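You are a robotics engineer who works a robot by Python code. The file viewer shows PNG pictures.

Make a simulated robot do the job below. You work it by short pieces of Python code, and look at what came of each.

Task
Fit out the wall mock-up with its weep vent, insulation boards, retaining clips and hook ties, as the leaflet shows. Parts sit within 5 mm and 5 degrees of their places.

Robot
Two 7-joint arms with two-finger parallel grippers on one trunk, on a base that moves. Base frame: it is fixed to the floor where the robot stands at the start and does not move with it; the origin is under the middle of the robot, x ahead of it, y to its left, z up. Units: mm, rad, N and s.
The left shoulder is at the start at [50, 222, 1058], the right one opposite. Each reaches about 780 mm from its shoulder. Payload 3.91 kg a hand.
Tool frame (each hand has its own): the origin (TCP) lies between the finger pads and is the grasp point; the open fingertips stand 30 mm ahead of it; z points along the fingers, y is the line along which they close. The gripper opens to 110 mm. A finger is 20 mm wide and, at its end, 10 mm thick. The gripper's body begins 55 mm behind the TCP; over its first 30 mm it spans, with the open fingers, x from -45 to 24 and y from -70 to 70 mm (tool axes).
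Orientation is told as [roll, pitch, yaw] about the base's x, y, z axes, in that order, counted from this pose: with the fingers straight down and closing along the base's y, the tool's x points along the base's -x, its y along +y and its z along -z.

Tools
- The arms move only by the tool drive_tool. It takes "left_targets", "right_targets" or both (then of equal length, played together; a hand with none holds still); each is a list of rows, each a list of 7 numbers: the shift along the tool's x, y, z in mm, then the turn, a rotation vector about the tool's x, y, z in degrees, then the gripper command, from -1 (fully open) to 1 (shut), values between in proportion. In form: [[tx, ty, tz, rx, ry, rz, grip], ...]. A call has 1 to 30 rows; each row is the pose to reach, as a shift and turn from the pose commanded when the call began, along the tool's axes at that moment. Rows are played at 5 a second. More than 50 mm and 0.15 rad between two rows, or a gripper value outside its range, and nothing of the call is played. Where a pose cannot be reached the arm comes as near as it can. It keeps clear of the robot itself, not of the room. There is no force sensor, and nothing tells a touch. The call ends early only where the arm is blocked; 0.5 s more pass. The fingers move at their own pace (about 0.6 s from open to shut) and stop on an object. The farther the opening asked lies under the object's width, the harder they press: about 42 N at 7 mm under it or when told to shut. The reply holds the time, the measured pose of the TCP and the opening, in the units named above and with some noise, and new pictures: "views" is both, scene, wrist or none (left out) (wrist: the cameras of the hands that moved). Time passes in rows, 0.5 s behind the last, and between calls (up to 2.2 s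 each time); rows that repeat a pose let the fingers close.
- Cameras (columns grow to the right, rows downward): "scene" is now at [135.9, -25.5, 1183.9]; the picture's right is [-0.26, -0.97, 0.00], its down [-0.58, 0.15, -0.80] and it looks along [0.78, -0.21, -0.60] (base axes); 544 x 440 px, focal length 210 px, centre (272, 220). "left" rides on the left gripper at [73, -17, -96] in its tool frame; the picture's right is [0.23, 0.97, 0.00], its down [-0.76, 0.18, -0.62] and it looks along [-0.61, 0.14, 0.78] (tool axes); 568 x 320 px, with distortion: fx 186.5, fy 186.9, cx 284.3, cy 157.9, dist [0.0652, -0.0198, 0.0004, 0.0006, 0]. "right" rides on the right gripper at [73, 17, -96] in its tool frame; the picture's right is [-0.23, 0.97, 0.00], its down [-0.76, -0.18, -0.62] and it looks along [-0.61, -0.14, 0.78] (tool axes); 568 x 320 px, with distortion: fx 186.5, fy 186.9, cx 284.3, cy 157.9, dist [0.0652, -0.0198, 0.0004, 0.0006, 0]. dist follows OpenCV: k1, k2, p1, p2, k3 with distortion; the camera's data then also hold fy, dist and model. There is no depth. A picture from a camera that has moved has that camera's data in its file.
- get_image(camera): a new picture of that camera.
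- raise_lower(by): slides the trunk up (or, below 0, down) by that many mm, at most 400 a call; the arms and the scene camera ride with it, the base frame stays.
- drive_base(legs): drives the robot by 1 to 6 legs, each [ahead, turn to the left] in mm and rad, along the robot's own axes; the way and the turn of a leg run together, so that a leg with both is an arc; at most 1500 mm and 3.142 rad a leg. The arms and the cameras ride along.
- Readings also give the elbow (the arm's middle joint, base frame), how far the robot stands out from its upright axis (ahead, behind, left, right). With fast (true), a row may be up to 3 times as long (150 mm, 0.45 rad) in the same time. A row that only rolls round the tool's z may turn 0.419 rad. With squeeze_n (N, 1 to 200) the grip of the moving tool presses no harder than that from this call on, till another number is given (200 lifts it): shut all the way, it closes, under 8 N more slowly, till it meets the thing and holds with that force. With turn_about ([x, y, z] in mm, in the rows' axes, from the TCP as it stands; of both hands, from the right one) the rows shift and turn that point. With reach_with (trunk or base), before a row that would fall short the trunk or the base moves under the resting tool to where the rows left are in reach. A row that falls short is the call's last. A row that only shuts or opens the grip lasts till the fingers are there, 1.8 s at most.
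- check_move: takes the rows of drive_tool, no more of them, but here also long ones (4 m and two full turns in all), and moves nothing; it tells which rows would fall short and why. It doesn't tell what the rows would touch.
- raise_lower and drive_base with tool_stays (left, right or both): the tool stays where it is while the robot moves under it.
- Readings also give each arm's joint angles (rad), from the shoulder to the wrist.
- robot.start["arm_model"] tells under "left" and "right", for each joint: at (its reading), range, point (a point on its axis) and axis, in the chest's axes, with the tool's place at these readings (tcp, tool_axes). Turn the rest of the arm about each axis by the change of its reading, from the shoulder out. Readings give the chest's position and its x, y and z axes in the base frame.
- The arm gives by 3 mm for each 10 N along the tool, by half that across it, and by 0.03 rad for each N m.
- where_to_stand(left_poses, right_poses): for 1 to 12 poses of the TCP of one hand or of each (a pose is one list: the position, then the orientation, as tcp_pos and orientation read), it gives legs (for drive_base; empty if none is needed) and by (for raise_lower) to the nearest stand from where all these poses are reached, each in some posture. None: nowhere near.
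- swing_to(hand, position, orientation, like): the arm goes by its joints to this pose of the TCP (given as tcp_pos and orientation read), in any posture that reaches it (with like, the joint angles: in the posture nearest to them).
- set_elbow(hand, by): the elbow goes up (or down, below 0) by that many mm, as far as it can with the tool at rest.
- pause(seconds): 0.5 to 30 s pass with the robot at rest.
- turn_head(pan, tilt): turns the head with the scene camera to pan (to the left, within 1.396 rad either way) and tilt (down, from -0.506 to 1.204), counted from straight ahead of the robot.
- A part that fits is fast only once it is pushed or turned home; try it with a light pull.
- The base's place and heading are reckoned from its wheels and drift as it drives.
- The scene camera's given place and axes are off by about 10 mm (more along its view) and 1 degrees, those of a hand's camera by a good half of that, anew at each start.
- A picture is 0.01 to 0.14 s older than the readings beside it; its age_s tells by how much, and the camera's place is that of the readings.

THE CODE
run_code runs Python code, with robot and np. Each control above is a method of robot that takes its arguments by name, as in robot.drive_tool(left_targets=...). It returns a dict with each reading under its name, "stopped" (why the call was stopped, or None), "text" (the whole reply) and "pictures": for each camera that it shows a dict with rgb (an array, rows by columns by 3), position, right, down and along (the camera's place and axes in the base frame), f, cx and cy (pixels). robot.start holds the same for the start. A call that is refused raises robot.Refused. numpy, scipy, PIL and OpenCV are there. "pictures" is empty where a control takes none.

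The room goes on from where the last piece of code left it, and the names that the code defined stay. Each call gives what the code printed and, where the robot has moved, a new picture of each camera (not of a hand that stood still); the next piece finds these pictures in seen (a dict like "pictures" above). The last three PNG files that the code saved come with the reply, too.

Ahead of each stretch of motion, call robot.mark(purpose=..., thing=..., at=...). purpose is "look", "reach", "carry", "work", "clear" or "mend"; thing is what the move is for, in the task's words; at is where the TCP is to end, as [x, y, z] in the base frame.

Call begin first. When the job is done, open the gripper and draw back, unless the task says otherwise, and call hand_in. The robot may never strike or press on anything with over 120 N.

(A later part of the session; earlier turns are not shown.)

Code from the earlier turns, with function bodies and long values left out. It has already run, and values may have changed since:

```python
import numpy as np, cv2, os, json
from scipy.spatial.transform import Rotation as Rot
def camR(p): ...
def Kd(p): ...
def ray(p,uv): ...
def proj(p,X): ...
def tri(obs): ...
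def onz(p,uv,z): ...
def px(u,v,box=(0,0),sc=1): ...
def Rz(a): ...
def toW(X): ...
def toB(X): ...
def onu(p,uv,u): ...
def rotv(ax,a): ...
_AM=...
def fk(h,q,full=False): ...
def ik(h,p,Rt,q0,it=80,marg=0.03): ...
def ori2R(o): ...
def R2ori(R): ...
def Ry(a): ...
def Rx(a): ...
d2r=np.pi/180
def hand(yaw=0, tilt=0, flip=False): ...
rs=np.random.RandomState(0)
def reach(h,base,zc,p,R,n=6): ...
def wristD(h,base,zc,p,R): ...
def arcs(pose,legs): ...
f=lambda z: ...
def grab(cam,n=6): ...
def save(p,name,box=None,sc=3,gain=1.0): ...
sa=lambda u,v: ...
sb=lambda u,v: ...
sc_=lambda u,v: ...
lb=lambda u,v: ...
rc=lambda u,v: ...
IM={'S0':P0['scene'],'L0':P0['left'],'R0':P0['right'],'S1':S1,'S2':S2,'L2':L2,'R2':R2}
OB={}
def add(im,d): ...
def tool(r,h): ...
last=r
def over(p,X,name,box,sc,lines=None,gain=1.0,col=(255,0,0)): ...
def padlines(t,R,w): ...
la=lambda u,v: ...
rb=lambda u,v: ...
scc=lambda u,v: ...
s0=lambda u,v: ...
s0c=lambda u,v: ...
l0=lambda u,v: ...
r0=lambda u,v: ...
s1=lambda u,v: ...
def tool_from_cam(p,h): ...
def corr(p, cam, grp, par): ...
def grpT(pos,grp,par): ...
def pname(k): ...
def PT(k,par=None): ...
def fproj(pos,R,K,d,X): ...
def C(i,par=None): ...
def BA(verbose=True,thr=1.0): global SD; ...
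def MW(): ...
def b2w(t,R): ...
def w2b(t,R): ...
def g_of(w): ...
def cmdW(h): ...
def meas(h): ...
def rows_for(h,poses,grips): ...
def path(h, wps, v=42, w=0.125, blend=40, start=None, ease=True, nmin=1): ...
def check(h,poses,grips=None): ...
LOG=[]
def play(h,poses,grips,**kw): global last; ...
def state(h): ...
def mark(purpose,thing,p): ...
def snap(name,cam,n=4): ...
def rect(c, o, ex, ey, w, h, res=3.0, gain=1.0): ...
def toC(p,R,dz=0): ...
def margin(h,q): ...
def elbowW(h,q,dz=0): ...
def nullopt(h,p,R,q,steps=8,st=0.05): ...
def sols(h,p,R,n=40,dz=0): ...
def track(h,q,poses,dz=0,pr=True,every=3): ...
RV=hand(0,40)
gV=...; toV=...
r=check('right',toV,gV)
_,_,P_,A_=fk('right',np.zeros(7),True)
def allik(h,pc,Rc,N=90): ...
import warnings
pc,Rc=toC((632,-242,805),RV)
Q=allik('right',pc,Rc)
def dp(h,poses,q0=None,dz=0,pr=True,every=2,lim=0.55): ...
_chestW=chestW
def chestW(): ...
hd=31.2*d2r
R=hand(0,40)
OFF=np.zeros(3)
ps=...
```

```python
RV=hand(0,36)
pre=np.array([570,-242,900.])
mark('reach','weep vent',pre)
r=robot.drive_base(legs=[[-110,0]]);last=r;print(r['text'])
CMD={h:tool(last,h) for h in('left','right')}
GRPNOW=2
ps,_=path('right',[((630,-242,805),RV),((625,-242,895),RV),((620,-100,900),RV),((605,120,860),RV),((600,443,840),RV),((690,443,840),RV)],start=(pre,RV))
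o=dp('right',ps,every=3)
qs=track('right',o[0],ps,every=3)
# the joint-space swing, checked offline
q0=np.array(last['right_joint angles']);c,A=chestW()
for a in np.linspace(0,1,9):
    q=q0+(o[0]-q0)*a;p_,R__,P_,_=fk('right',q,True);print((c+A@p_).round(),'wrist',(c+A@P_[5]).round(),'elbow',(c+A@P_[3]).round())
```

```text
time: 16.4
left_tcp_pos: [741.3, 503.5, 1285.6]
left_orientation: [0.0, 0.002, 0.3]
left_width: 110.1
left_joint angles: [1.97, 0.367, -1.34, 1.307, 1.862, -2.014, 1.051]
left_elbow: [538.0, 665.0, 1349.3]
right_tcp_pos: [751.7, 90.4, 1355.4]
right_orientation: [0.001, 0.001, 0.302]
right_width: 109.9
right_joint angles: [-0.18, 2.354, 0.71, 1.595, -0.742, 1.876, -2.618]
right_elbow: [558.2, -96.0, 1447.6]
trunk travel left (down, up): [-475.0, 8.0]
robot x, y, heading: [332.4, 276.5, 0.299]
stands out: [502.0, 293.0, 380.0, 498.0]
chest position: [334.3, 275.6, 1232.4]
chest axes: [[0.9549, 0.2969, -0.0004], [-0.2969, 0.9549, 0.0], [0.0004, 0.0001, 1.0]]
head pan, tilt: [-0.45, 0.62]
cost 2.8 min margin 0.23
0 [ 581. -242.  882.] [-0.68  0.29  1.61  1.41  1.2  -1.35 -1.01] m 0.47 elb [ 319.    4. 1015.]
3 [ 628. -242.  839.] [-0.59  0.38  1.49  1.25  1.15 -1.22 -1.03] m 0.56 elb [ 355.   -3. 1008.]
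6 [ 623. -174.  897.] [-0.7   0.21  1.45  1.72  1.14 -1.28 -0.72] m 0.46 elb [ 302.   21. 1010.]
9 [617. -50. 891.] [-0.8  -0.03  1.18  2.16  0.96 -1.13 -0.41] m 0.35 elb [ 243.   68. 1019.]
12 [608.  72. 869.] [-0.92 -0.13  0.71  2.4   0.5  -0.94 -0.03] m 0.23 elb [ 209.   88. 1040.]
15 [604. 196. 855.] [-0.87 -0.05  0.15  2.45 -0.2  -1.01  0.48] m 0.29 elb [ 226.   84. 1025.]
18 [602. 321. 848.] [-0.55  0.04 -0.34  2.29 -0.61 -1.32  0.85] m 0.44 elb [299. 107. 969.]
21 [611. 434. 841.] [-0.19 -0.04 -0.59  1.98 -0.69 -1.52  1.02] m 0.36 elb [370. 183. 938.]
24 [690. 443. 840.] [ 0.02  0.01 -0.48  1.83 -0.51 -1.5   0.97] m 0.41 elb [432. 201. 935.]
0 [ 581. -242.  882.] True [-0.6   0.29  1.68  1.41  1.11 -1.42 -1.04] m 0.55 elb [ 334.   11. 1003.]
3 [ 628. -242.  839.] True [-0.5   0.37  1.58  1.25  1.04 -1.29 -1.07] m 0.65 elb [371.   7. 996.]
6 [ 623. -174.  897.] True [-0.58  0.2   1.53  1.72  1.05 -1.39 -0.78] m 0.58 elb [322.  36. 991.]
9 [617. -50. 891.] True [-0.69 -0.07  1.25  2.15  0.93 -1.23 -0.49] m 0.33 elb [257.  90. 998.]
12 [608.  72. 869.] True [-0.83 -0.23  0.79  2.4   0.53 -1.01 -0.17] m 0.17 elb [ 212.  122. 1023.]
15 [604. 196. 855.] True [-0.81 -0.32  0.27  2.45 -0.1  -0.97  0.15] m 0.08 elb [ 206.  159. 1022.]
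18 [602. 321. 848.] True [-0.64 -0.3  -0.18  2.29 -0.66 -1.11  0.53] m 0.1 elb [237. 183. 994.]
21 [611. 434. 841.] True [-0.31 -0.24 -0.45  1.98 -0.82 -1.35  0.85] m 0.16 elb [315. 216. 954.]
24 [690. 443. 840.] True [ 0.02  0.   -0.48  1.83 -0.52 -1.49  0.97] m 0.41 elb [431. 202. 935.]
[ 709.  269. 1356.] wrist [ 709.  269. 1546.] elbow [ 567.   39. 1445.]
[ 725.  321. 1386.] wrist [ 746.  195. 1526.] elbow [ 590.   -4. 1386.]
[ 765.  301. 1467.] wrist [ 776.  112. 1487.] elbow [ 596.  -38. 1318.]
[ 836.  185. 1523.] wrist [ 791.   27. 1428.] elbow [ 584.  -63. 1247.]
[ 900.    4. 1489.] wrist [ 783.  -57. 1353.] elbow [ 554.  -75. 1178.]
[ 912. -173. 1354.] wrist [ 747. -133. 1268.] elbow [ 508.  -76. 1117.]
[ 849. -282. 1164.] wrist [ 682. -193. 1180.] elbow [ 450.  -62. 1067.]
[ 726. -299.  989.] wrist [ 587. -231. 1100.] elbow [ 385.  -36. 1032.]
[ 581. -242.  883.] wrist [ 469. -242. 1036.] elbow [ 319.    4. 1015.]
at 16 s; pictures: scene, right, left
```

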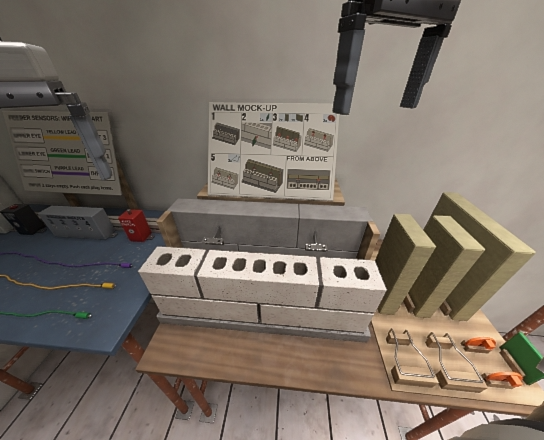

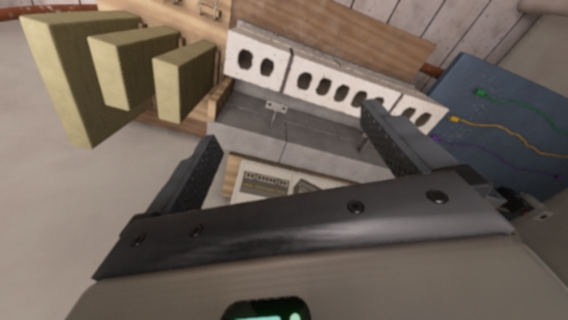

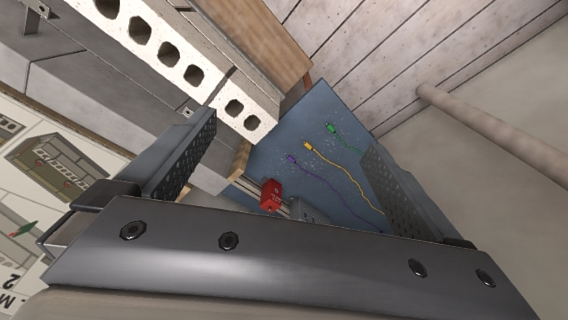

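```python
snap('S3','scene');snap('L3','left');snap('R3','right')
save(IM['S3'],'a.png',(370,185,544,410),6)
save(IM['S3'],'b.png',(130,190,400,350),5)
save(IM['R3'],'c.png',(10,0,460,180),3.4)
print(sols('right',pre,RV,40) and '')
q0=np.array(last['right_joint angles']);c,A=chestW()
for seed in([-0.67,1.53,-1.37,1.19,1.76,1.03,0.64],[-0.67,1.53,-1.37,1.19,-1.38,-1.03,-2.5]):
    q1,ok=ik('right',*toC(pre,RV),seed);print(ok,q1)
    qs=track('right',q1,ps,every=3)
    for a in np.linspace(0,1,7):
        q=q0+(q1-q0)*a;p_,R__,P_,_=fk('right',q,True);print((c+A@p_).round(),'wrist',(c+A@P_[5]).round(),'elbow',(c+A@P_[3]).round())
```

```text
[2.15 1.44 1.73 1.46 1.86 1.32 0.63] margin 0.68 elbow [ 585.  -62. 1240.]
    [-0.37  1.71 -1.93  1.46  1.77  1.24  0.61] margin 0.64 elbow [ 572.  -70. 1256.]
    [-0.64  0.28  1.7   1.46  1.15 -1.44 -1.01] margin 0.51 elbow [ 322.    9. 1010.]
    [ 2.09  1.44  1.79  1.46 -1.28 -1.33 -2.51] margin 0.5 elbow [ 587.  -61. 1238.]
    [-0.7   0.27  1.66  1.46 -1.94  1.4   2.15] margin 0.46 elbow [ 312.    4. 1018.]
    [ 1.24  2.38 -2.42  1.46  0.34  0.47  1.16] margin 0.14 elbow [ 356. -104. 1285.]
    [ 1.15  2.31 -2.47  1.46 -2.53 -0.52 -2.17] margin 0.09 elbow [ 380. -106. 1296.]
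    [0.47 0.91 2.51 1.46 2.7  1.87 1.09] margin 0.06 elbow [ 597.   11. 1070.]

True [-0.86  1.7  -1.52  1.46  1.84  1.31  0.63]
0 [ 581. -242.  882.] True [-0.72  1.67 -1.57  1.41  1.81  1.22  0.63] m 0.43 elb [ 576.  -68. 1240.]
3 [ 628. -242.  839.] True [-0.31  1.6  -1.76  1.25  1.71  1.    0.68] m 0.8 elb [ 564.  -75. 1223.]
6 [ 623. -174.  897.] True [-0.1   1.9  -1.85  1.72  1.74  0.92  0.43] m 0.66 elb [ 567.  -62. 1311.]
9 [617. -50. 891.] True [-0.05  1.96 -1.71  2.16  2.13  0.87 -0.11] m 0.61 elb [ 564.  -58. 1327.]
12 [608.  72. 869.] True [-0.08  1.74 -1.45  2.4   2.59  1.09 -0.65] m 0.27 elb [ 574.  -68. 1263.]
15 [604. 196. 855.] True [-0.47  1.19 -0.71  2.45  2.86  1.39 -1.28] m 0.01 elb [ 519.  -71. 1115.]
18 [602. 321. 848.] True [-0.31  0.47 -0.66  2.29  2.69  1.59 -1.85] m 0.17 elb [424.  42. 970.]
21 [611. 434. 841.] True [-0.17 -0.01 -0.61  1.98  2.47  1.54 -2.09] m 0.39 elb [378. 179. 937.]
24 [690. 443. 840.] True [-0.01 -0.05 -0.43  1.83  2.58  1.46 -2.23] m 0.28 elb [416. 212. 935.]
[ 709.  269. 1356.] wrist [ 709.  269. 1546.] elbow [ 567.   39. 1445.]
[ 713.  260. 1264.] wrist [ 818.  212. 1414.] elbow [ 597.   26. 1410.]
[ 728.  246. 1194.] wrist [ 858.  125. 1262.] elbow [ 616.   10. 1370.]
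[ 761.  200. 1111.] wrist [ 822.   20. 1124.] elbow [ 623.   -8. 1331.]
[ 771.   96. 1004.] wrist [ 724.  -86. 1033.] elbow [ 618.  -27. 1295.]
[708. -63. 911.] wrist [ 591. -177. 1008.] elbow [ 604.  -46. 1265.]
[ 570. -242.  900.] wrist [ 458. -242. 1054.] elbow [ 583.  -64. 1244.]
True [-0.86  1.7  -1.52  1.46 -1.3  -1.31 -2.51]
0 [ 581. -242.  882.] True [-0.72  1.67 -1.57  1.41 -1.33 -1.22 -2.51] m 0.43 elb [ 576.  -68. 1240.]
3 [ 628. -242.  839.] True [-0.31  1.6  -1.76  1.25 -1.43 -1.   -2.46] m 0.54 elb [ 564.  -75. 1223.]
6 [ 623. -174.  897.] True [-0.33  1.89 -1.7   1.72 -1.35 -1.   -2.69] m 0.31 elb [ 584.  -53. 1303.]
9 [617. -50. 891.] True [-1.05  2.06 -1.03  2.16 -0.93 -1.23 -2.98] m 0.03 elb [ 653.   10. 1285.]
10 [614.  -9. 884.] False [-1.15  2.13 -0.89  2.25 -0.83 -1.26 -3.  ] m 0.0 elb [ 668.   31. 1279.]
11 [611.  32. 876.] False [-1.15  2.21 -0.81  2.33 -0.76 -1.24 -3.  ] m 0.0 elb [ 678.   52. 1287.]
12 [608.  72. 869.] False [-1.15  2.3  -0.72  2.41 -0.66 -1.21 -3.  ] m 0.0 elb [ 688.   78. 1295.]
13 [606. 113. 862.] False [-1.15  2.42 -0.59  2.48 -0.5  -1.18 -3.  ] m 0.0 elb [ 697.  114. 1305.]
14 [604. 155. 858.] False [-1.15  2.55 -0.43  2.51 -0.31 -1.12 -3.  ] m 0.0 elb [ 701.  154. 1314.]
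15 [604. 196. 855.] False [-1.15  2.57 -0.33  2.51 -0.24 -1.1  -3.  ] m 0.0 elb [ 702.  160. 1315.]
16 [603. 238. 853.] False [-1.15  2.57 -0.24  2.51 -0.19 -1.08 -3.  ] m 0.0 elb [ 702.  162. 1315.]
17 [603. 279. 850.] False [-1.15  2.57 -0.15  2.51 -0.14 -1.08 -3.  ] m 0.0 elb [ 702.  164. 1315.]
18 [602. 321. 848.] False [-1.15  2.57 -0.06  2.51 -0.1  -1.04 -3.  ] m 0.0 elb [ 702.  166. 1315.]
19 [601. 362. 845.] False [-1.15  2.57  0.02  2.48 -0.06 -1.   -3.  ] m 0.0 elb [ 702.  167. 1316.]
20 [601. 404. 842.] False [-1.15  2.57  0.09  2.45 -0.04 -0.95 -3.  ] m 0.0 elb [ 702.  169. 1316.]
21 [611. 434. 841.] False [-1.15  2.57  0.14  2.4  -0.03 -0.89 -3.  ] m 0.0 elb [ 702.  170. 1316.]
22 [644. 443. 840.] False [-1.15  2.57  0.14  2.32 -0.06 -0.83 -3.  ] m 0.0 elb [ 702.  170. 1316.]
23 [675. 443. 840.] False [-1.15  2.57  0.13  2.24 -0.08 -0.76 -3.  ] m 0.0 elb [ 702.  170. 1316.]
24 [690. 443. 840.] False [-1.15  2.57  0.13  2.2  -0.1  -0.73 -3.  ] m 0.0 elb [ 702.  169. 1316.]
[ 709.  269. 1356.] wrist [ 709.  269. 1546.] elbow [ 567.   39. 1445.]
[ 834.  250. 1229.] wrist [ 818.  212. 1414.] elbow [ 597.   26. 1410.]
[ 908.  162. 1082.] wrist [ 858.  125. 1262.] elbow [ 616.   10. 1370.]
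[903.  31. 953.] wrist [ 822.   20. 1124.] elbow [ 623.   -8. 1331.]
[826. -99. 873.] wrist [ 724.  -86. 1033.] elbow [ 618.  -27. 1295.]
[ 703. -195.  856.] wrist [ 591. -177. 1008.] elbow [ 604.  -46. 1265.]
[ 570. -242.  900.] wrist [ 458. -242. 1054.] elbow [ 583.  -64. 1244.]
at 16 s; pictures: a.png, b.png, c.png
```

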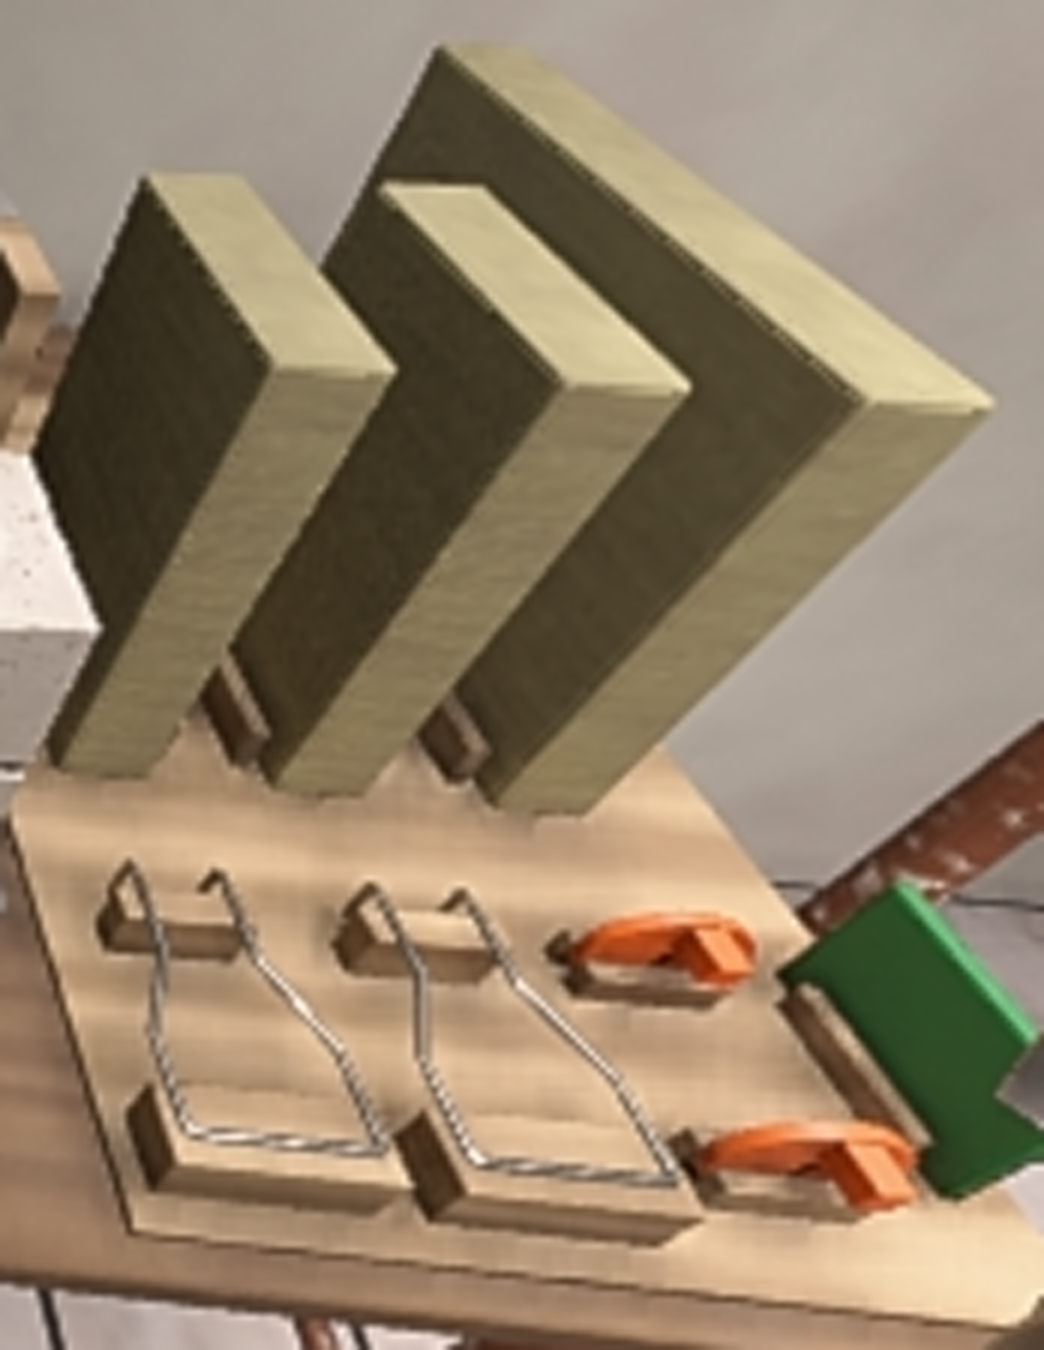

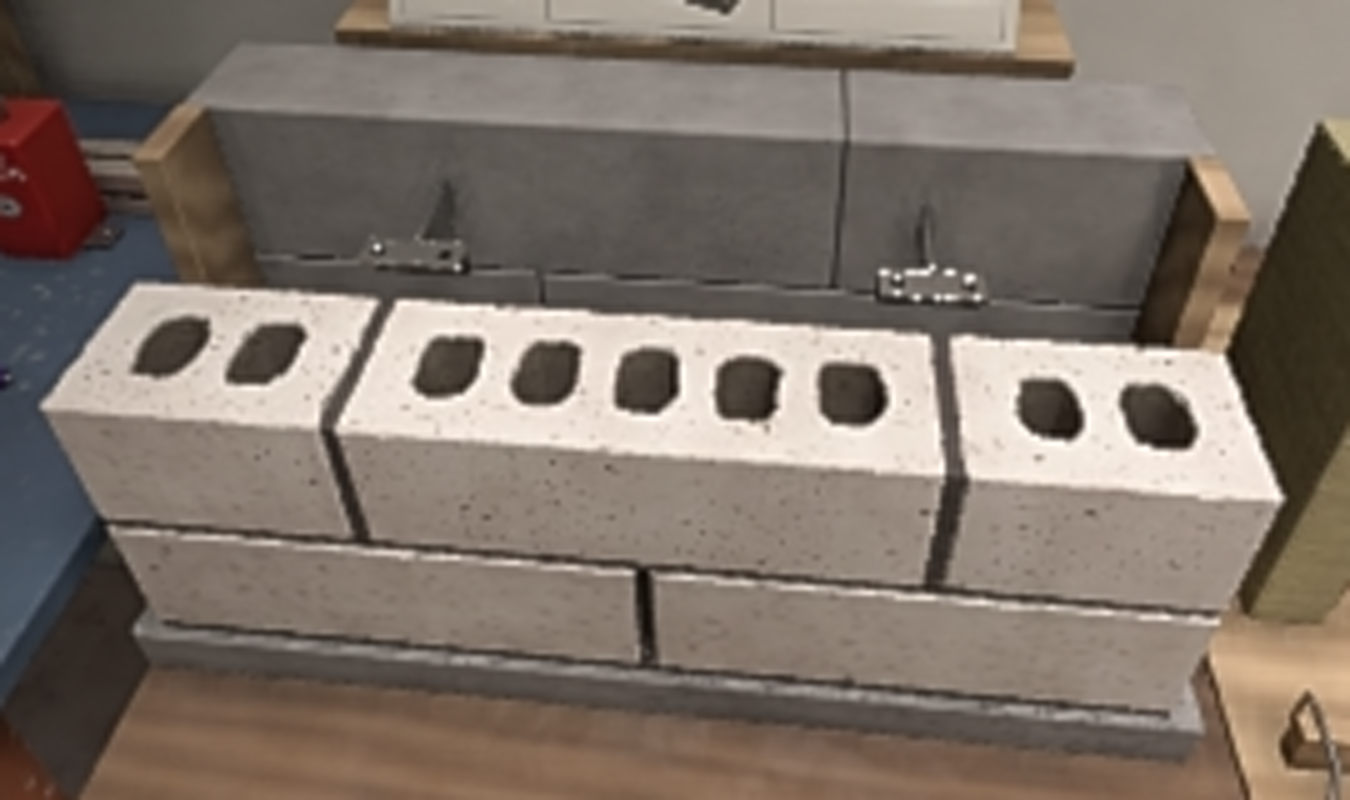

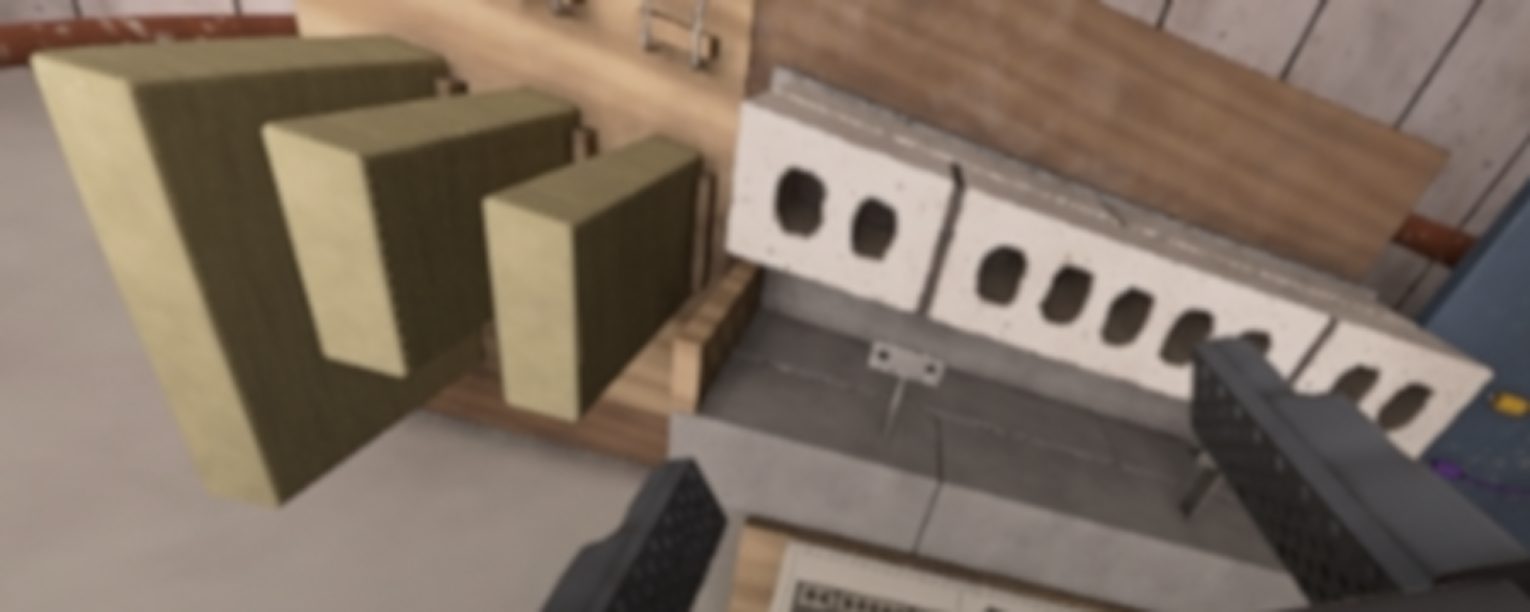

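```python
a3=lambda u,v:px(u,v,(370,185),6); b3=lambda u,v:px(u,v,(130,190),5); c3=lambda u,v:px(u,v,(10,0),3.4)
del OB['brRF']['S0'],OB['b2dL']['S2'],OB['b3dL']['S2']
add('S3',{'b1FL':a3(272,367),'b1FR':a3(396,374),'b1BL':a3(144,174),'b1BR':a3(240,177),'b2FL':a3(564,384),'b2FR':a3(694,390),'b2BL':a3(380,183),'b2BR':a3(485,187),
 'b3FL':a3(866,402),'b3FR':a3(996,408),'b3BL':a3(440,45),'b3BR':a3(520,47),'b1dR':a3(146,779),'b2dR':a3(360,797),'b3dR':a3(580,816),'trayFL':a3(134,1228),'ventTB':a3(903,885),
 'brLF':b3(40,407),'brLB':b3(133,283),'brRF':b3(1285,499),'brRB':b3(1222,352),'jLB1':b3(380,298),'jLB2':b3(396,299),'jLF1':b3(319,428),'jLF2':b3(337,429),
 'jRB1':b3(931,334),'jRB2':b3(950,336),'jRF1':b3(944,477),'jRF2':b3(968,478),'leafLB':b3(237,43),'leafRB':b3(1182,87),'leafjB':b3(844,69),'leafjF':b3(848,141),'leafjD':b3(835,287),
 'stopLFi':b3(160,163),'stopLFo':b3(132,160),'stopRFi':b3(1216,222),'stopRFo':b3(1250,223),'stopRBi':b3(1188,157),'vjTL':b3(635,569),'vjTR':b3(652,570),'vjBL':b3(640,663),'vjBR':b3(655,664),'hL2':b3(446,255)})
add('R3',{'b3FR':c3(31,56),'b3FL':c3(133,85),'b3BL':c3(280,507),'b3BR':c3(208,490),'b2FR':c3(262,126),'b2FL':c3(364,158),'b2BL':c3(406,378),'b2BR':c3(325,357),'b1FR':c3(484,200),'b1FL':c3(575,226),'b1BL':c3(580,421),'b1BR':c3(506,403),
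 'brRF':c3(742,99),'brRB':c3(726,249),'brLF':c3(1494,373),'jRB2':c3(917,311),'jRB1':c3(930,316),'jRF2':c3(952,181),'jRF1':c3(965,186),'hR2':c3(882,356),'hR1':c3(931,370),'bladeR':c3(886,431),'leafjF':c3(940,481),'leafjB':c3(915,553),'stopRFo':c3(672,335),'stopRFi':c3(702,344),'stopRBi':c3(697,416)})
BA()
BOX={'brick':([715,143,713],[806,744,958]),'slab':([700,125,713],[1010,762,756]),'leaf':([862,124,713],[1000,762,1005]),'plates':([833,255,940],[862,630,961]),'table':([580,-280,680],[1190,765,727]),
'b1':([800,18,725],[941,67,1023]),'b2':([800,-92,725],[941,-43,1023]),'b3':([800,-203,725],[1097,-155,1023]),'clips':([610,-206,725],[725,-132,798]),'vent':([634,-247,725],[724,-237,812]),'ties':([615,-112,725],[770,90,765]),
'leaflet1':([1000,200,1000],[1200,690,1100]),'leaflet2':([1050,230,1100],[1200,656,1190]),'leaflet3':([1100,230,1190],[1200,656,1285]),'room':([1195,-2000,0],[1300,2000,2500])}
def grid(a,b,n): return np.stack(np.meshgrid(*[np.linspace(a[i],b[i],n[i]) for i in range(3)]),-1).reshape(-1,3)
def handpts(h,w):
    sy=1 if h=='right' else -1
    return np.concatenate([grid([-10,w/2,-55],[10,w/2+12,30],[2,2,6]),grid([-10,-w/2-12,-55],[10,-w/2,30],[2,2,6]),grid([-45,-72,-85],[24,72,-55],[3,7,2]),grid([-45,-90,-140],[35,90,-85],[3,7,3]),grid([50,17*sy-25,-125],[98,17*sy+25,-85],[3,3,3])])
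def boxd(X,skip=()):
    best=(1e9,None)
    for k,(a,b) in BOX.items():
        if k in skip: continue
        d=np.maximum(np.array(a)-X,X-np.array(b));dd=np.linalg.norm(np.maximum(d,0),axis=1)+np.minimum(d.max(1),0)
        if dd.min()<best[0]: best=(round(float(dd.min())),k)
    return best
def clear(h,q,w=110,skip=()):
    c,A=chestW();p_,R__,P_,_=fk(h,q,True)
    hp=c+(p_+handpts(h,w)@R__.T)@A.T
    arm=c+np.concatenate([np.linspace(P_[3],P_[5],6),np.linspace(P_[5],p_-140*R__[:,2],3),np.linspace(P_[1],P_[3],5)])@A.T
    d2=boxd(arm,skip);return boxd(hp,skip),(d2[0]-55,d2[1])
def swingcheck(h,q1,n=13,w=110):
    q0=np.array(last[h+'_joint angles']);c,A=chestW();p0=c+A@fk(h,q0)[0];p1=c+A@fk(h,q1)[0]
    for a in np.linspace(0,1,n):
        q=q0+(q1-q0)*a;p_=c+A@fk(h,q)[0];t=np.clip((p_-p0)@(p1-p0)/((p1-p0)@(p1-p0)+1e-9),0,1)
        print(p_.round(),'off',int(np.linalg.norm(p_-p0-t*(p1-p0))),clear(h,q,w))
for tgt in[(590,-242,1020),(600,-240,1100)]:
    q1,ok=ik('right',*toC(tgt,RV),[-0.4,1.9,-1.6,1.6,1.76,1.2,0.6]);print(tgt,ok,q1);swingcheck('right',q1,9)
```

```text
rms 0.47
[('S0', 'vjTR', [-1.2, -0.0]), ('S0', 'vjBL', [1.2, -0.1]), ('S0', 'clip1', [-0.0, 1.5]), ('L0', 'b2FL', [0.3, -0.9]), ('R0', 'trayFR', [1.4, 0.7]), ('R0', 'tabFR', [-0.0, 1.9]), ('R0', 'ventTB', [0.5, 1.1]), ('S2', 'leafj2', [-0.2, -1.1]), ('S2', 'b3BR', [1.3, 0.5]), ('L2', 'jLB1', [-0.8, 0.8]), ('S3', 'b3BR', [1.1, 0.1]), ('R3', 'bladeR', [-0.3, 1.4]), ('R3', 'stopRFo', [1.2, 0.6]), ('L2', '(-10, -55, 30)', [-0.1, 1.2]), ('L2', '(10, 55, 30)', [-1.0, -1.9]), ('L2', '(-10, 55, 30)', [-1.6, -0.3]), ('R2', '(-10, -55, 30)', [1.5, 0.5]), ('R2', '(10, 55, 30)', [-0.5, -1.2]), ('R2', '(-10, 55, 30)', [0.9, 1.6]), ('S2', '(-10, -55, 30)', [-0.7, -1.0]), ('S2', '(10, 55, 30)', [0.8, -1.1])]
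scene_t0=1.4(1.1) scene_r0=3.5(1.2) scene_t1=-7.0(0.9) scene_r1=-2.9(2.6) scene_t2=-2.4(0.7) scene_r2=-4.1(1.7) left_t0=-7.5(0.6) left_r0=-18.6(2.2) left_t1=-1.7(0.6) left_r1=10.6(2.8) left_t2=7.6(0.9) left_r2=7.3(2.2) right_t0=-0.2(0.6) right_r0=-6.2(2.4) right_t1=2.3(0.7) right_r1=1.5(2.2) right_t2=0.3(0.7) right_r2=-8.0(2.6) g0_a=17.5(1.8) g0_x=1.9(1.9) g0_y=2.0(2.2) g2_a=-0.8(0.9) g2_x=-0.0(0.4) g2_y=1.6(0.8) th=25.5(2.8) uF=712.1(1.6) vL=747.4(2.3) zT=959.3(1.3) uB=802.4(1.7) vR=148.3(2.5) vjL1=604.1(2.3) vjL2=595.0(2.3) vjR1=300.3(2.4) vjR2=290.1(2.4) uH=842.1(1.8) hL1_1=620.0(2.4) zH=959.9(1.5) hL2_1=579.2(2.4) hR1_1=316.0(2.4) hR2_1=275.7(2.4) uL=915.0(1.8) bladeL_1=599.5(2.4) zBl=957.1(1.7) bladeR_1=296.2(2.4) uLB=995.9(2.0) vSLo=765.4(2.4) zL=1005.0(1.4) vSRo=129.8(2.5) vlj=347.6(2.4) zLj=884.2(1.9) uS=858.1(1.7) vSLi=748.3(2.4) zS=1005.0(1.3) vSRi=147.7(2.5) vV1=451.7(2.4) zVT=857.9(1.6) vV2=442.9(2.4) zVB=766.9(1.9) leafj2_1=547.8(2.5) uTr=595.5(1.8) trayFR_1=-265.6(3.5) zTr=724.1(1.9) trayFL_1=101.0(2.7) tabFR_0=582.5(2.3) tabFR_1=-272.0(3.3) tabFR_2=712.4(2.4) ventTF_0=634.9(2.0) vVent=-237.1(3.1) zVent=810.8(1.7) ventTB_0=723.5(2.0) clip1_0=621.1(2.1) clip1_1=-164.2(3.0) clip1_2=784.1(2.2) clip2_0=701.3(2.3) clip2_1=-164.7(3.1) clip2_2=784.3(2.2) ub1F=799.0(1.7) vb1L=70.7(2.6) zb=1022.0(1.1) vb1R=23.5(2.7) ub1B=938.0(1.9) ub2F=799.3(1.7) vb2L=-39.8(2.8) vb2R=-87.6(2.8) ub2B=938.8(1.9) ub3F=799.4(1.7) vb3L=-149.8(3.0) vb3R=-197.0(3.1) ub3B=1091.4(2.3)
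(590, -242, 1020) True [-0.54  1.99 -1.95  1.6   1.68  1.4   0.78]
[ 708.  272. 1356.] off 0 ((328, 'leaflet2'), (351, 'brick'))
[ 709.  256. 1283.] off 53 ((275, 'b1'), (298, 'leaflet3'))
[ 708.  240. 1228.] off 91 ((189, 'leaflet2'), (219, 'leaflet2'))
[ 716.  218. 1181.] off 122 ((126, 'leaf'), (163, 'b1'))
[ 733.  177. 1129.] off 151 ((44, 'b1'), (81, 'b1'))
[ 743.  108. 1072.] off 173 ((9, 'b2'), (45, 'b2'))
[ 727.    7. 1019.] off 166 ((8, 'b1'), (82, 'b2'))
[ 675. -117.  994.] off 111 ((60, 'b3'), (161, 'b3'))
[ 590. -242. 1020.] off 0 ((184, 'b3'), (260, 'b3'))
(600, -240, 1100) True [-0.52  2.15 -2.07  1.62  1.58  1.5   0.91]
[ 708.  272. 1356.] off 0 ((328, 'leaflet2'), (351, 'brick'))
[ 708.  253. 1282.] off 58 ((275, 'b1'), (298, 'leaflet3'))
[ 705.  231. 1226.] off 99 ((190, 'leaflet2'), (221, 'leaflet2'))
[ 709.  205. 1180.] off 129 ((122, 'b1'), (169, 'b1'))
[ 720.  162. 1136.] off 155 ((49, 'b1'), (98, 'b1'))
[ 727.   93. 1091.] off 171 ((22, 'b2'), (72, 'b2'))
[ 714.   -6. 1057.] off 162 ((35, 'b1'), (110, 'b2'))
[ 670. -124. 1053.] off 107 ((66, 'b3'), (186, 'b3'))
[ 600. -240. 1100.] off 0 ((184, 'b3'), (287, 'b3'))
at 16 s; pictures: none, as the robot has not moved
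```

```python
def swingmin(h,q1,n=15,w=110,q0=None):
    q0=np.array(last[h+'_joint angles']) if q0 is None else q0;c,A=chestW();p0=c+A@fk(h,q0)[0];p1=c+A@fk(h,q1)[0];m=1e9;off=0;zmin=1e9
    for a in np.linspace(0,1,n):
        q=q0+(q1-q0)*a;p_=c+A@fk(h,q)[0];t=np.clip((p_-p0)@(p1-p0)/((p1-p0)@(p1-p0)+1e-9),0,1)
        cl=clear(h,q,w);m=min(m,cl[0][0],cl[1][0]);off=max(off,np.linalg.norm(p_-p0-t*(p1-p0)));zmin=min(zmin,p_[2])
    return m,int(off),int(min(p0[2],p1[2])-zmin)
for tgt in[(540,-250,1000),(540,-250,1100),(560,-250,1180),(500,-280,1000),(500,-280,1100),(600,-240,1200)]:
  for tilt in(36,15):
    Q=allik('right',*toC(tgt,hand(0,tilt)),60);Q=Q[(Q[:,4]>0.8)&(Q[:,5]>0)&(Q[:,2]<0)]
    Q=[q for q in Q if np.delete(margin('right',q),3).min()>0.25]
    res_=[(swingmin('right',q,9),q) for q in Q[::3]]
    res_.sort(key=lambda x:-x[0][0])
    print(tgt,tilt,res_[:1])
```

```text
(540, -250, 1000) 36 [((8, 183, 33), array([-0.71,  1.82, -1.94,  1.57,  1.8 ,  1.57,  0.7 ]))]
(540, -250, 1000) 15 [((6, 170, 0), array([ 0.1 ,  2.17, -2.14,  1.56,  0.91,  0.83,  1.1 ]))]
(540, -250, 1100) 36 [((26, 174, 53), array([-0.51,  2.  , -2.27,  1.6 ,  1.65,  1.69,  0.81]))]
(540, -250, 1100) 15 [((44, 172, 34), array([-0.19,  2.3 , -2.15,  1.56,  0.98,  1.14,  1.13]))]
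(560, -250, 1180) 36 []
(560, -250, 1180) 15 [((49, 186, 95), array([-0.51,  2.27, -2.25,  1.45,  1.18,  1.52,  1.16]))]
(500, -280, 1000) 36 [((3, 198, 43), array([-0.75,  1.64, -2.06,  1.41,  1.89,  1.71,  0.75]))]
(500, -280, 1000) 15 [((1, 191, 28), array([-0.2 ,  1.92, -2.29,  1.43,  1.3 ,  1.18,  0.92]))]
(500, -280, 1100) 36 []
(500, -280, 1100) 15 [((2, 214, 97), array([-0.89,  1.86, -2.18,  1.42,  1.59,  1.71,  0.94]))]
(600, -240, 1200) 36 [((47, 179, 100), array([-0.58,  2.23, -2.28,  1.54,  1.57,  1.75,  1.08]))]
(600, -240, 1200) 15 [((36, 197, 121), array([-0.84,  2.21, -2.22,  1.41,  1.42,  1.75,  1.22]))]
at 16 s; pictures: none, as the robot has not moved
```

```python
q0=np.array(last['right_joint angles'])
for mid,Rm in[((640,-200,1280),hand(31,0)),((600,-260,1250),hand(20,0)),((560,-280,1220),hand(0,0))]:
    pm,gm=path('right',[(mid,Rm)])
    qs=track('right',q0,pm,pr=False);print(mid,qs[-1],min(np.delete(margin('right',q),3).min() for q in qs).round(2));check('right',pm)
    for tgt in[(540,-250,1000),(550,-240,930)]:
        Q=allik('right',*toC(tgt,RV),60);Q=Q[(Q[:,4]>0.8)&(Q[:,5]>0)&(Q[:,2]<0)]
        Q=[q for q in Q if np.delete(margin('right',q),3).min()>0.25]
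        res_=[(swingmin('right',q,9,q0=qs[-1]),q) for q in Q[::2]]
        res_.sort(key=lambda x:-x[0][0])
        print('   ',tgt,res_[:2])
```

```text
(640, -200, 1280) [ 1.29  2.27 -0.77  1.88 -1.29  2.01 -3.  ] 0.0
right hand would fall short: row 6, 7, 8, 9, 10, 11, 12, 13 (row 6: joint 6, 7 at its end (1 is at the shoulder); short by 28.0 mm and 0.0 rad; another posture of the arm reaches the last pose; with reach_with the robot looks for a place from which the rows are in reach)
    (540, -250, 1000) [((70, 195, 20), array([-0.26,  1.89, -2.23,  1.57,  1.66,  1.43,  0.68])), ((68, 207, 27), array([-0.71,  1.82, -1.94,  1.57,  1.8 ,  1.57,  0.7 ]))]
    (550, -240, 930) [((41, 209, 0), array([-0.08,  1.79, -2.23,  1.53,  1.7 ,  1.27,  0.59])), ((35, 230, 7), array([-0.8 ,  1.73, -1.68,  1.53,  1.84,  1.41,  0.62]))]
(600, -260, 1250) [ 1.39  2.36 -0.92  1.82 -1.41  2.01 -3.  ] 0.0
right hand would fall short: row 7, 8, 9, 10, 11, 12, 13, 14, 15 (row 7: joint 6, 7 at its end (1 is at the shoulder); short by 31.0 mm and 0.0 rad; another posture of the arm reaches the last pose; with reach_with the robot looks for a place from which the rows are in reach)
    (540, -250, 1000) [((81, 207, 15), array([-0.26,  1.89, -2.23,  1.57,  1.66,  1.43,  0.68])), ((76, 220, 23), array([-0.71,  1.82, -1.94,  1.57,  1.8 ,  1.57,  0.7 ]))]
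    (550, -240, 930) [((51, 223, 0), array([-0.08,  1.79, -2.23,  1.53,  1.7 ,  1.27,  0.59])), ((37, 247, 3), array([-0.8 ,  1.73, -1.68,  1.53,  1.84,  1.41,  0.62]))]
(560, -280, 1220) [ 1.46  2.45 -1.03  1.7  -1.5   2.01 -3.  ] 0.0
right hand would fall short: row 8, 9, 10, 11, 12, 13, 14, 15, 16 (row 8: joint 6, 7 at its end (1 is at the shoulder); short by 5.0 mm and 0.0 rad; another posture of the arm reaches the last pose; with reach_with the robot looks for a place from which the rows are in reach)
    (540, -250, 1000) [((88, 224, 10), array([-0.26,  1.89, -2.23,  1.57,  1.66,  1.43,  0.68])), ((77, 240, 18), array([-0.71,  1.82, -1.94,  1.57,  1.8 ,  1.57,  0.7 ]))]
    (550, -240, 930) [((58, 240, 0), array([-0.08,  1.79, -2.23,  1.53,  1.7 ,  1.27,  0.59])), ((35, 269, 0), array([-0.8 ,  1.73, -1.68,  1.53,  1.84,  1.41,  0.62]))]
at 16 s; pictures: scene
```

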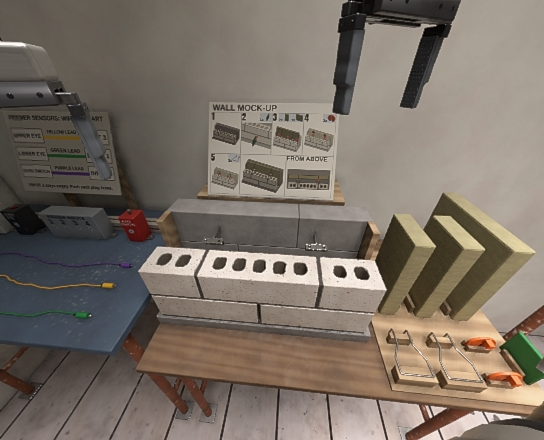

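```python
pre=np.array([575,-237,890.])
cands=[]
for tgt in[(650,-200,1250),(720,-150,1300),(620,-260,1200),(680,-220,1180),(760,-100,1250)]:
  for yaw,tilt in[(0,0),(0,15),(-30,20),(-60,25),(-60,45),(-90,30)]:
    Rt=hand(yaw,tilt)
    Q=allik('right',*toC(tgt,Rt),40)
    if len(Q)==0: continue
    Q=Q[(Q[:,4]>0.2)&(Q[:,5]>0)&(Q[:,2]<0)]
    Q=[q for q in Q if np.delete(margin('right',q),3).min()>0.2]
    for q in Q[::2]:
        m=swingmin('right',q,9)
        if m[1]<190 and m[2]<45: cands.append((m,tgt,yaw,tilt,q))
cands.sort(key=lambda x:-x[0][0])
for c_ in cands[:10]:
    m,tgt,yaw,tilt,q=c_
    pp,_=path('right',[(pre,RV)],start=(tgt,hand(yaw,tilt)))
    qs=track('right',q,pp,pr=False)
    print(c_,'->',qs[-1],min(np.delete(margin('right',q),3).min() for q in qs).round(2))
```

```text
at 16 s; pictures: none, as the robot has not moved
```

```python
q0=np.array(last['right_joint angles'])
tgt=np.array([560,-237,930.])
qE,ok=ik('right',*toC(tgt,RV),[-0.4,1.8,-1.9,1.5,1.75,1.25,0.6]);print(qE,ok)
best=[]
for k in range(150):
    a=rs.uniform(.35,.7);qm=q0+(qE-q0)*a+rs.randn(7)*[.4,.15,.4,.25,.4,.25,.0]
    if margin('right',qm).min()<0.12: continue
    m1=swingmin('right',qm,6);m2=swingmin('right',qE,7,q0=qm)
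    if max(m1[1],m2[1])<170 and max(m1[2],m2[2])<30:
        best.append((min(m1[0],m2[0]),m1,m2,qm))
best.sort(key=lambda x:-x[0])
c,A=chestW()
for b in best[:8]:
    p_,R__,P_,_=fk('right',b[3],True);print(b,'tcp',(c+A@p_).round(),'wrist',(c+A@P_[5]).round(),'z',(A@R__[:,2]).round(2))
```

```text
[-0.42  1.77 -1.95  1.54  1.76  1.31  0.61] True
(59, (59, 46, 0), (59, 80, 3), array([-0.69,  2.12, -0.85,  2.2 ,  0.96,  1.72, -0.9 ])) tcp [ 616.  214. 1091.] wrist [ 596.   30. 1048.] z [0.1  0.97 0.23]
(41, (106, 49, 0), (41, 76, 0), array([-0.25,  2.41, -0.96,  1.54, -0.02,  1.74, -1.38])) tcp [ 673.   32. 1143.] wrist [ 789.  -62. 1261.] z [-0.61  0.49 -0.62]
(38, (38, 42, 0), (71, 47, 3), array([-0.74,  2.09, -1.12,  2.15,  0.95,  1.56, -0.47])) tcp [ 577.  147. 1020.] wrist [ 546.  -37. 1054.] z [ 0.17  0.97 -0.18]
(38, (44, 20, 0), (38, 100, 0), array([-0.52,  2.14, -0.71,  1.89,  0.61,  1.88, -0.66])) tcp [ 642.  190. 1135.] wrist [ 720.   25. 1082.] z [-0.41  0.87  0.28]
(34, (34, 121, 1), (107, 26, 0), array([-0.77,  2.02, -1.63,  1.85,  0.61,  1.47, -0.5 ])) tcp [ 445.  -30. 1012.] wrist [ 485. -177. 1125.] z [-0.21  0.78 -0.59]
(33, (34, 39, 0), (33, 58, 8), array([-0.6 ,  2.08, -0.87,  1.81,  0.7 ,  1.44, -0.38])) tcp [ 663.  146. 1009.] wrist [ 688.  -37. 1054.] z [-0.13  0.96 -0.24]
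(32, (110, 38, 0), (32, 78, 0), array([-0.14,  2.35, -1.24,  1.66,  0.62,  1.88, -0.96])) tcp [ 688.   70. 1177.] wrist [ 715. -115. 1214.] z [-0.15  0.97 -0.2 ]
(32, (32, 58, 0), (76, 52, 9), array([ 0.25,  1.91, -1.64,  1.53,  0.25,  1.65, -0.54])) tcp [ 611.   27. 1009.] wrist [ 651. -153. 1052.] z [-0.21  0.95 -0.23]
at 16 s; pictures: none, as the robot has not moved
```

```python
def ventpath(R,tgt,Rt):
    return path('right',[((600,-237,860),R),((630,-237,805),R),((625,-237,895),R),((620,-100,900),R),((605,120,860),R),((600,447,840),R),((690,447,840),R)],start=(tgt,Rt))[0]
out=[]
for flip,tilt in((False,36),(True,50)):
  R=hand(0,tilt,flip)
  for tgt in[(560,-240,950),(560,-250,1080)]:
    Q=allik('right',*toC(tgt,R),24)
    for q in Q:
        if np.delete(margin('right',q),3).min()<0.1: continue
        m=swingmin('right',q,9)
        if m[0]<25: continue
        qs=track('right',q,ventpath(R,tgt,R),pr=False)
        print(flip,tgt,q,m,'onward margin',min(np.delete(margin('right',x),3).min() for x in qs).round(2),qs[-1])
```

```text
margin 0.09 [ 0.03  0.02 -0.49  1.83 -0.5  -1.51  0.99]
False (560, -240, 950) [-0.34  0.41  2.04  1.55  0.8  -1.86 -1.13] (128, 444, 0) onward margin 0.09 [ 0.03  0.02 -0.49  1.83 -0.5  -1.51  0.99]
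False (560, -240, 950) [ 0.8   1.13  2.4   1.55 -0.78 -1.87 -2.24] (128, 621, 0) onward margin 0.0 [ 2.35  0.85  2.57  2.51 -0.78 -0.93 -3.  ]
False (560, -240, 950) [ 1.15  1.25  2.26  1.55 -0.99 -1.72 -2.36] (128, 644, 0) onward margin 0.0 [ 2.35  0.85  2.57  2.51 -0.78 -0.93 -3.  ]
False (560, -240, 950) [ 1.75  1.34  1.88  1.55 -1.18 -1.56 -2.44] (128, 658, 0) onward margin 0.0 [ 2.35  0.85  2.57  2.51 -0.78 -0.93 -3.  ]
False (560, -240, 950) [ 2.57  1.34  1.26  1.55 -1.36 -1.38 -2.5 ] (128, 661, 0) onward margin 0.0 [ 2.35  0.85  2.57  2.51 -0.78 -0.93 -3.  ]
False (560, -240, 950) [-0.89  0.26  1.64  1.55 -1.77  1.37  2.27] (37, 192, 0) onward margin 0.0 [-0.32 -0.4   0.31  1.94 -2.86  0.78  2.87]
False (560, -240, 950) [-0.7   0.29  1.78  1.55 -1.95  1.55  2.22] (41, 192, 0) onward margin 0.0 [-0.32 -0.4   0.31  1.94 -2.86  0.78  2.87]
False (560, -240, 950) [-0.52  0.34  1.91  1.55 -2.14  1.71  2.13] (59, 199, 0) onward margin 0.0 [-0.32 -0.4   0.31  1.94 -2.86  0.78  2.87]
False (560, -240, 950) [-0.34  0.41  2.04  1.55 -2.35  1.86  2.01] (87, 214, 0) onward margin 0.0 [-0.32 -0.4   0.31  1.94 -2.86  0.78  2.87]
False (560, -240, 950) [0.8  1.13 2.4  1.55 2.36 1.87 0.91] (128, 443, 0) onward margin 0.0 [ 2.97  2.57  2.52  2.16  2.86  1.31 -1.81]
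False (560, -240, 950) [1.15 1.25 2.26 1.55 2.15 1.72 0.79] (128, 466, 0) onward margin 0.0 [ 2.97  2.57  2.52  2.16  2.86  1.31 -1.81]
False (560, -240, 950) [1.75 1.34 1.88 1.55 1.96 1.56 0.7 ] (128, 489, 0) onward margin 0.0 [ 2.97  2.57  2.52  2.16  2.86  1.31 -1.81]
False (560, -240, 950) [2.57 1.34 1.26 1.55 1.78 1.38 0.64] (128, 502, 0) onward margin 0.0 [ 2.97  2.57  2.52  2.16  2.86  1.31 -1.81]
False (560, -240, 950) [ 0.82  2.29 -2.4   1.55 -2.24 -0.67 -2.31] (26, 298, 0) onward margin 0.0 [ 1.31  0.41 -2.12  1.83 -2.55  1.43 -0.8 ]
False (560, -240, 950) [ 1.    2.42 -2.33  1.55 -2.63 -0.55 -2.06] (93, 324, 0) onward margin 0.0 [ 1.31  0.41 -2.12  1.83 -2.55  1.43 -0.8 ]
False (560, -240, 950) [ 0.38  2.02 -2.4   1.55  1.41  1.01  0.64] (29, 149, 0) onward margin 0.01 [-0.01 -0.06 -0.42  1.83  2.58  1.46 -2.23]
False (560, -240, 950) [ 0.62  2.15 -2.43  1.55  1.19  0.83  0.7 ] (42, 149, 0) onward margin 0.01 [-0.01 -0.06 -0.42  1.83  2.58  1.46 -2.23]
False (560, -240, 950) [ 0.82  2.29 -2.4   1.55  0.9   0.67  0.83] (55, 154, 0) onward margin 0.02 [ 0.36  0.39 -0.97  1.82 -0.11 -1.66  1.47]
False (560, -240, 950) [ 1.    2.42 -2.33  1.55  0.51  0.55  1.08] (75, 164, 0) onward margin 0.02 [ 0.36  0.39 -0.97  1.82 -0.11 -1.66  1.47]
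False (560, -250, 1080) [-0.91  0.45  1.98  1.6   1.35 -1.74 -0.72] (106, 364, 0) onward margin 0.08 [ 0.03  0.02 -0.49  1.83 -0.5  -1.51  0.99]
False (560, -250, 1080) [ 1.85  1.25  1.39  1.6  -1.18 -1.9  -2.25] (218, 601, 0) onward margin 0.0 [ 2.35  0.85  2.57  2.51 -0.78 -0.93 -3.  ]
False (560, -250, 1080) [ 2.36  1.19  1.09  1.6  -1.37 -1.72 -2.3 ] (218, 599, 0) onward margin 0.0 [ 2.35  0.85  2.57  2.51 -0.78 -0.93 -3.  ]
False (560, -250, 1080) [ 2.74  1.09  0.93  1.6  -1.55 -1.53 -2.33] (218, 590, 0) onward margin 0.0 [ 2.35  0.85  2.57  2.51 -0.78 -0.93 -3.  ]
False (560, -250, 1080) [-0.91  0.45  1.98  1.6  -1.8   1.74  2.42] (97, 163, 0) onward margin 0.0 [-0.32 -0.4   0.31  1.94 -2.86  0.78  2.87]
False (560, -250, 1080) [1.85 1.25 1.39 1.6  1.96 1.9  0.89] (218, 409, 0) onward margin 0.0 [ 2.97  2.57  2.52  2.16  2.86  1.31 -1.81]
False (560, -250, 1080) [2.36 1.19 1.09 1.6  1.77 1.72 0.84] (218, 417, 0) onward margin 0.0 [ 2.97  2.57  2.52  2.16  2.86  1.31 -1.81]
False (560, -250, 1080) [2.74 1.09 0.93 1.6  1.59 1.53 0.82] (218, 422, 0) onward margin 0.0 [ 2.97  2.57  2.52  2.16  2.86  1.31 -1.81]
False (560, -250, 1080) [ 0.32  2.4  -2.23  1.6  -2.16 -0.99 -2.16] (66, 299, 0) onward margin 0.0 [-1.15  2.57  0.13  2.2  -0.09 -0.73 -3.  ]
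False (560, -250, 1080) [-0.12  2.17 -2.27  1.6   1.41  1.34  0.83] (41, 156, 23) onward margin 0.01 [-0.   -0.06 -0.43  1.83  2.58  1.46 -2.23]
False (560, -250, 1080) [ 0.11  2.29 -2.26  1.6   1.21  1.16  0.88] (79, 146, 4) onward margin 0.01 [-0.   -0.06 -0.43  1.83  2.58  1.46 -2.23]
False (560, -250, 1080) [ 0.32  2.4  -2.23  1.6   0.98  0.99  0.98] (82, 138, 0) onward margin 0.01 [-0.   -0.06 -0.43  1.83  2.58  1.46 -2.23]
True (560, -240, 950) [-0.97  0.18  1.55  1.51  1.71 -1.12  2.07] (59, 349, 0) onward margin 0.0 [ 1.38 -0.4   2.57  1.62  0.12 -0.86  0.99]
True (560, -240, 950) [-0.79  0.2   1.71  1.51  1.52 -1.3   2.08] (97, 372, 0) onward margin 0.0 [ 1.38 -0.4   2.57  1.62  0.12 -0.86  0.99]
True (560, -240, 950) [-0.61  0.23  1.87  1.51  1.33 -1.48  2.05] (114, 398, 0) onward margin 0.0 [ 1.38 -0.4   2.57  1.62  0.12 -0.86  0.99]
True (560, -240, 950) [-0.44  0.3   2.02  1.51  1.14 -1.66  2.  ] (130, 426, 0) onward margin 0.0 [ 1.38 -0.4   2.57  1.62  0.12 -0.86  0.99]
True (560, -240, 950) [-0.28  0.39  2.16  1.51  0.94 -1.81  1.9 ] (130, 455, 0) onward margin 0.0 [ 1.38 -0.4   2.57  1.62  0.12 -0.86  0.99]
True (560, -240, 950) [ 1.98  1.48  1.76  1.51 -1.12 -1.68  0.59] (129, 685, 0) onward margin 0.0 [ 2.97  2.57  2.44  2.11 -0.56 -1.26 -1.7 ]
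True (560, -240, 950) [-0.97  0.18  1.55  1.51 -1.43  1.12 -1.07] (30, 196, 0) onward margin 0.0 [-0.37 -0.4   0.22  1.81 -2.86  0.33 -0.38]
True (560, -240, 950) [-0.79  0.2   1.71  1.51 -1.62  1.3  -1.06] (41, 192, 0) onward margin 0.0 [-0.37 -0.4   0.22  1.81 -2.86  0.33 -0.38]
True (560, -240, 950) [-0.61  0.23  1.87  1.51 -1.81  1.48 -1.09] (62, 194, 0) onward margin 0.0 [-0.37 -0.4   0.22  1.81 -2.86  0.33 -0.38]
True (560, -240, 950) [-0.44  0.3   2.02  1.51 -2.    1.66 -1.15] (85, 204, 0) onward margin 0.0 [-0.37 -0.4   0.22  1.81 -2.86  0.33 -0.38]
True (560, -240, 950) [-0.28  0.39  2.16  1.51 -2.2   1.81 -1.24] (113, 221, 0) onward margin 0.0 [-0.37 -0.4   0.22  1.81 -2.86  0.33 -0.38]
True (560, -240, 950) [ 1.98  1.48  1.76  1.51  2.03  1.68 -2.55] (129, 497, 0) onward margin 0.0 [ 2.25  0.74  2.57  2.51  2.36  1.18 -3.  ]
True (560, -250, 1080) [-0.98  0.31  1.91  1.6   1.62 -1.46  2.33] (101, 344, 0) onward margin 0.0 [ 1.38 -0.4   2.57  1.62  0.12 -0.86  0.99]
True (560, -250, 1080) [-0.8   0.38  2.03  1.6   1.44 -1.65  2.33] (121, 366, 0) onward margin 0.0 [ 1.38 -0.4   2.57  1.62  0.12 -0.86  0.99]
True (560, -250, 1080) [-0.62  0.47  2.15  1.6   1.25 -1.83  2.28] (146, 390, 0) onward margin 0.0 [ 1.38 -0.4   2.57  1.62  0.12 -0.86  0.99]
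True (560, -250, 1080) [ 2.66  1.24  0.92  1.6  -1.27 -1.81  0.74] (215, 610, 0) onward margin 0.0 [ 2.97  2.57  2.44  2.11 -0.56 -1.26 -1.7 ]
True (560, -250, 1080) [-0.98  0.31  1.91  1.6  -1.52  1.46 -0.81] (97, 168, 0) onward margin 0.0 [-0.37 -0.4   0.22  1.81 -2.86  0.33 -0.38]
True (560, -250, 1080) [-0.8   0.38  2.03  1.6  -1.7   1.65 -0.82] (119, 161, 0) onward margin 0.0 [-0.37 -0.4   0.22  1.81 -2.86  0.33 -0.38]
True (560, -250, 1080) [-0.62  0.47  2.15  1.6  -1.89  1.83 -0.86] (144, 163, 0) onward margin 0.0 [-0.37 -0.4   0.22  1.81 -2.86  0.33 -0.38]
True (560, -250, 1080) [ 2.66  1.24  0.92  1.6   1.87  1.81 -2.4 ] (215, 418, 3) onward margin 0.0 [ 2.25  0.74  2.57  2.51  2.36  1.18 -3.  ]
True (560, -250, 1080) [ 0.52  2.43 -2.33  1.6  -2.03 -1.07  0.8 ] (64, 297, 0) onward margin 0.0 [ 2.15  2.57 -2.57  2.51  0.66 -0.79 -2.57]
True (560, -250, 1080) [-0.12  2.02 -2.38  1.6   1.68  1.63 -2.44] (34, 145, 23) onward margin 0.0 [-1.15  2.57  0.05  2.22  2.86  0.93 -3.  ]
True (560, -250, 1080) [ 0.13  2.16 -2.41  1.6   1.5   1.44 -2.44] (53, 133, 4) onward margin 0.0 [-1.15  2.57  0.05  2.22  2.86  0.93 -3.  ]
True (560, -250, 1080) [ 0.34  2.3  -2.39  1.6   1.32  1.25 -2.41] (85, 125, 0) onward margin 0.0 [ 2.15  2.57 -2.57  2.51  0.66 -0.79 -2.57]
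True (560, -250, 1080) [ 0.52  2.43 -2.33  1.6   1.11  1.07 -2.34] (108, 122, 0) onward margin 0.0 [ 2.15  2.57 -2.57  2.51  0.66 -0.79 -2.57]
at 16 s; pictures: none, as the robot has not moved
```

```python
def swing(h,p,R,like):
    global last
    t,Rb=w2b(p,R)
    r=robot.swing_to(hand=h,position=[float(x) for x in t],orientation=[float(x) for x in R2ori(Rb)],like=[float(x) for x in like]);last=r;LOG.append(r['text'])
    if r['stopped']: print('!!',r['text']);CMD[h]=tool(r,h)
    else: CMD[h]=(t,Rb)
    state(h)
CMD={h:tool(last,h) for h in('left','right')}
mark('reach','weep vent',(630,-237,805))
swing('right',(560,-250,1080),RV,[0.11,2.29,-2.26,1.6,1.21,1.16,0.88])
snap('R4','right')
vp=ventpath(RV,*cmdW('right'));check('right',vp)
```

```text
t=21.8 right tcp [ 560.23 -250.35 1080.3 ] err [ 0.23 -0.35  0.3 ] rot err mrad [-0.81  1.32 -2.06] w 109.9 q [0.138, 2.3, -2.26, 1.6, 1.187, 1.133, 0.894] elbow [ 503.41  -32.74 1416.1 ] chest z 1232.1
every row is in reach
at 22 s; pictures: scene, right
```

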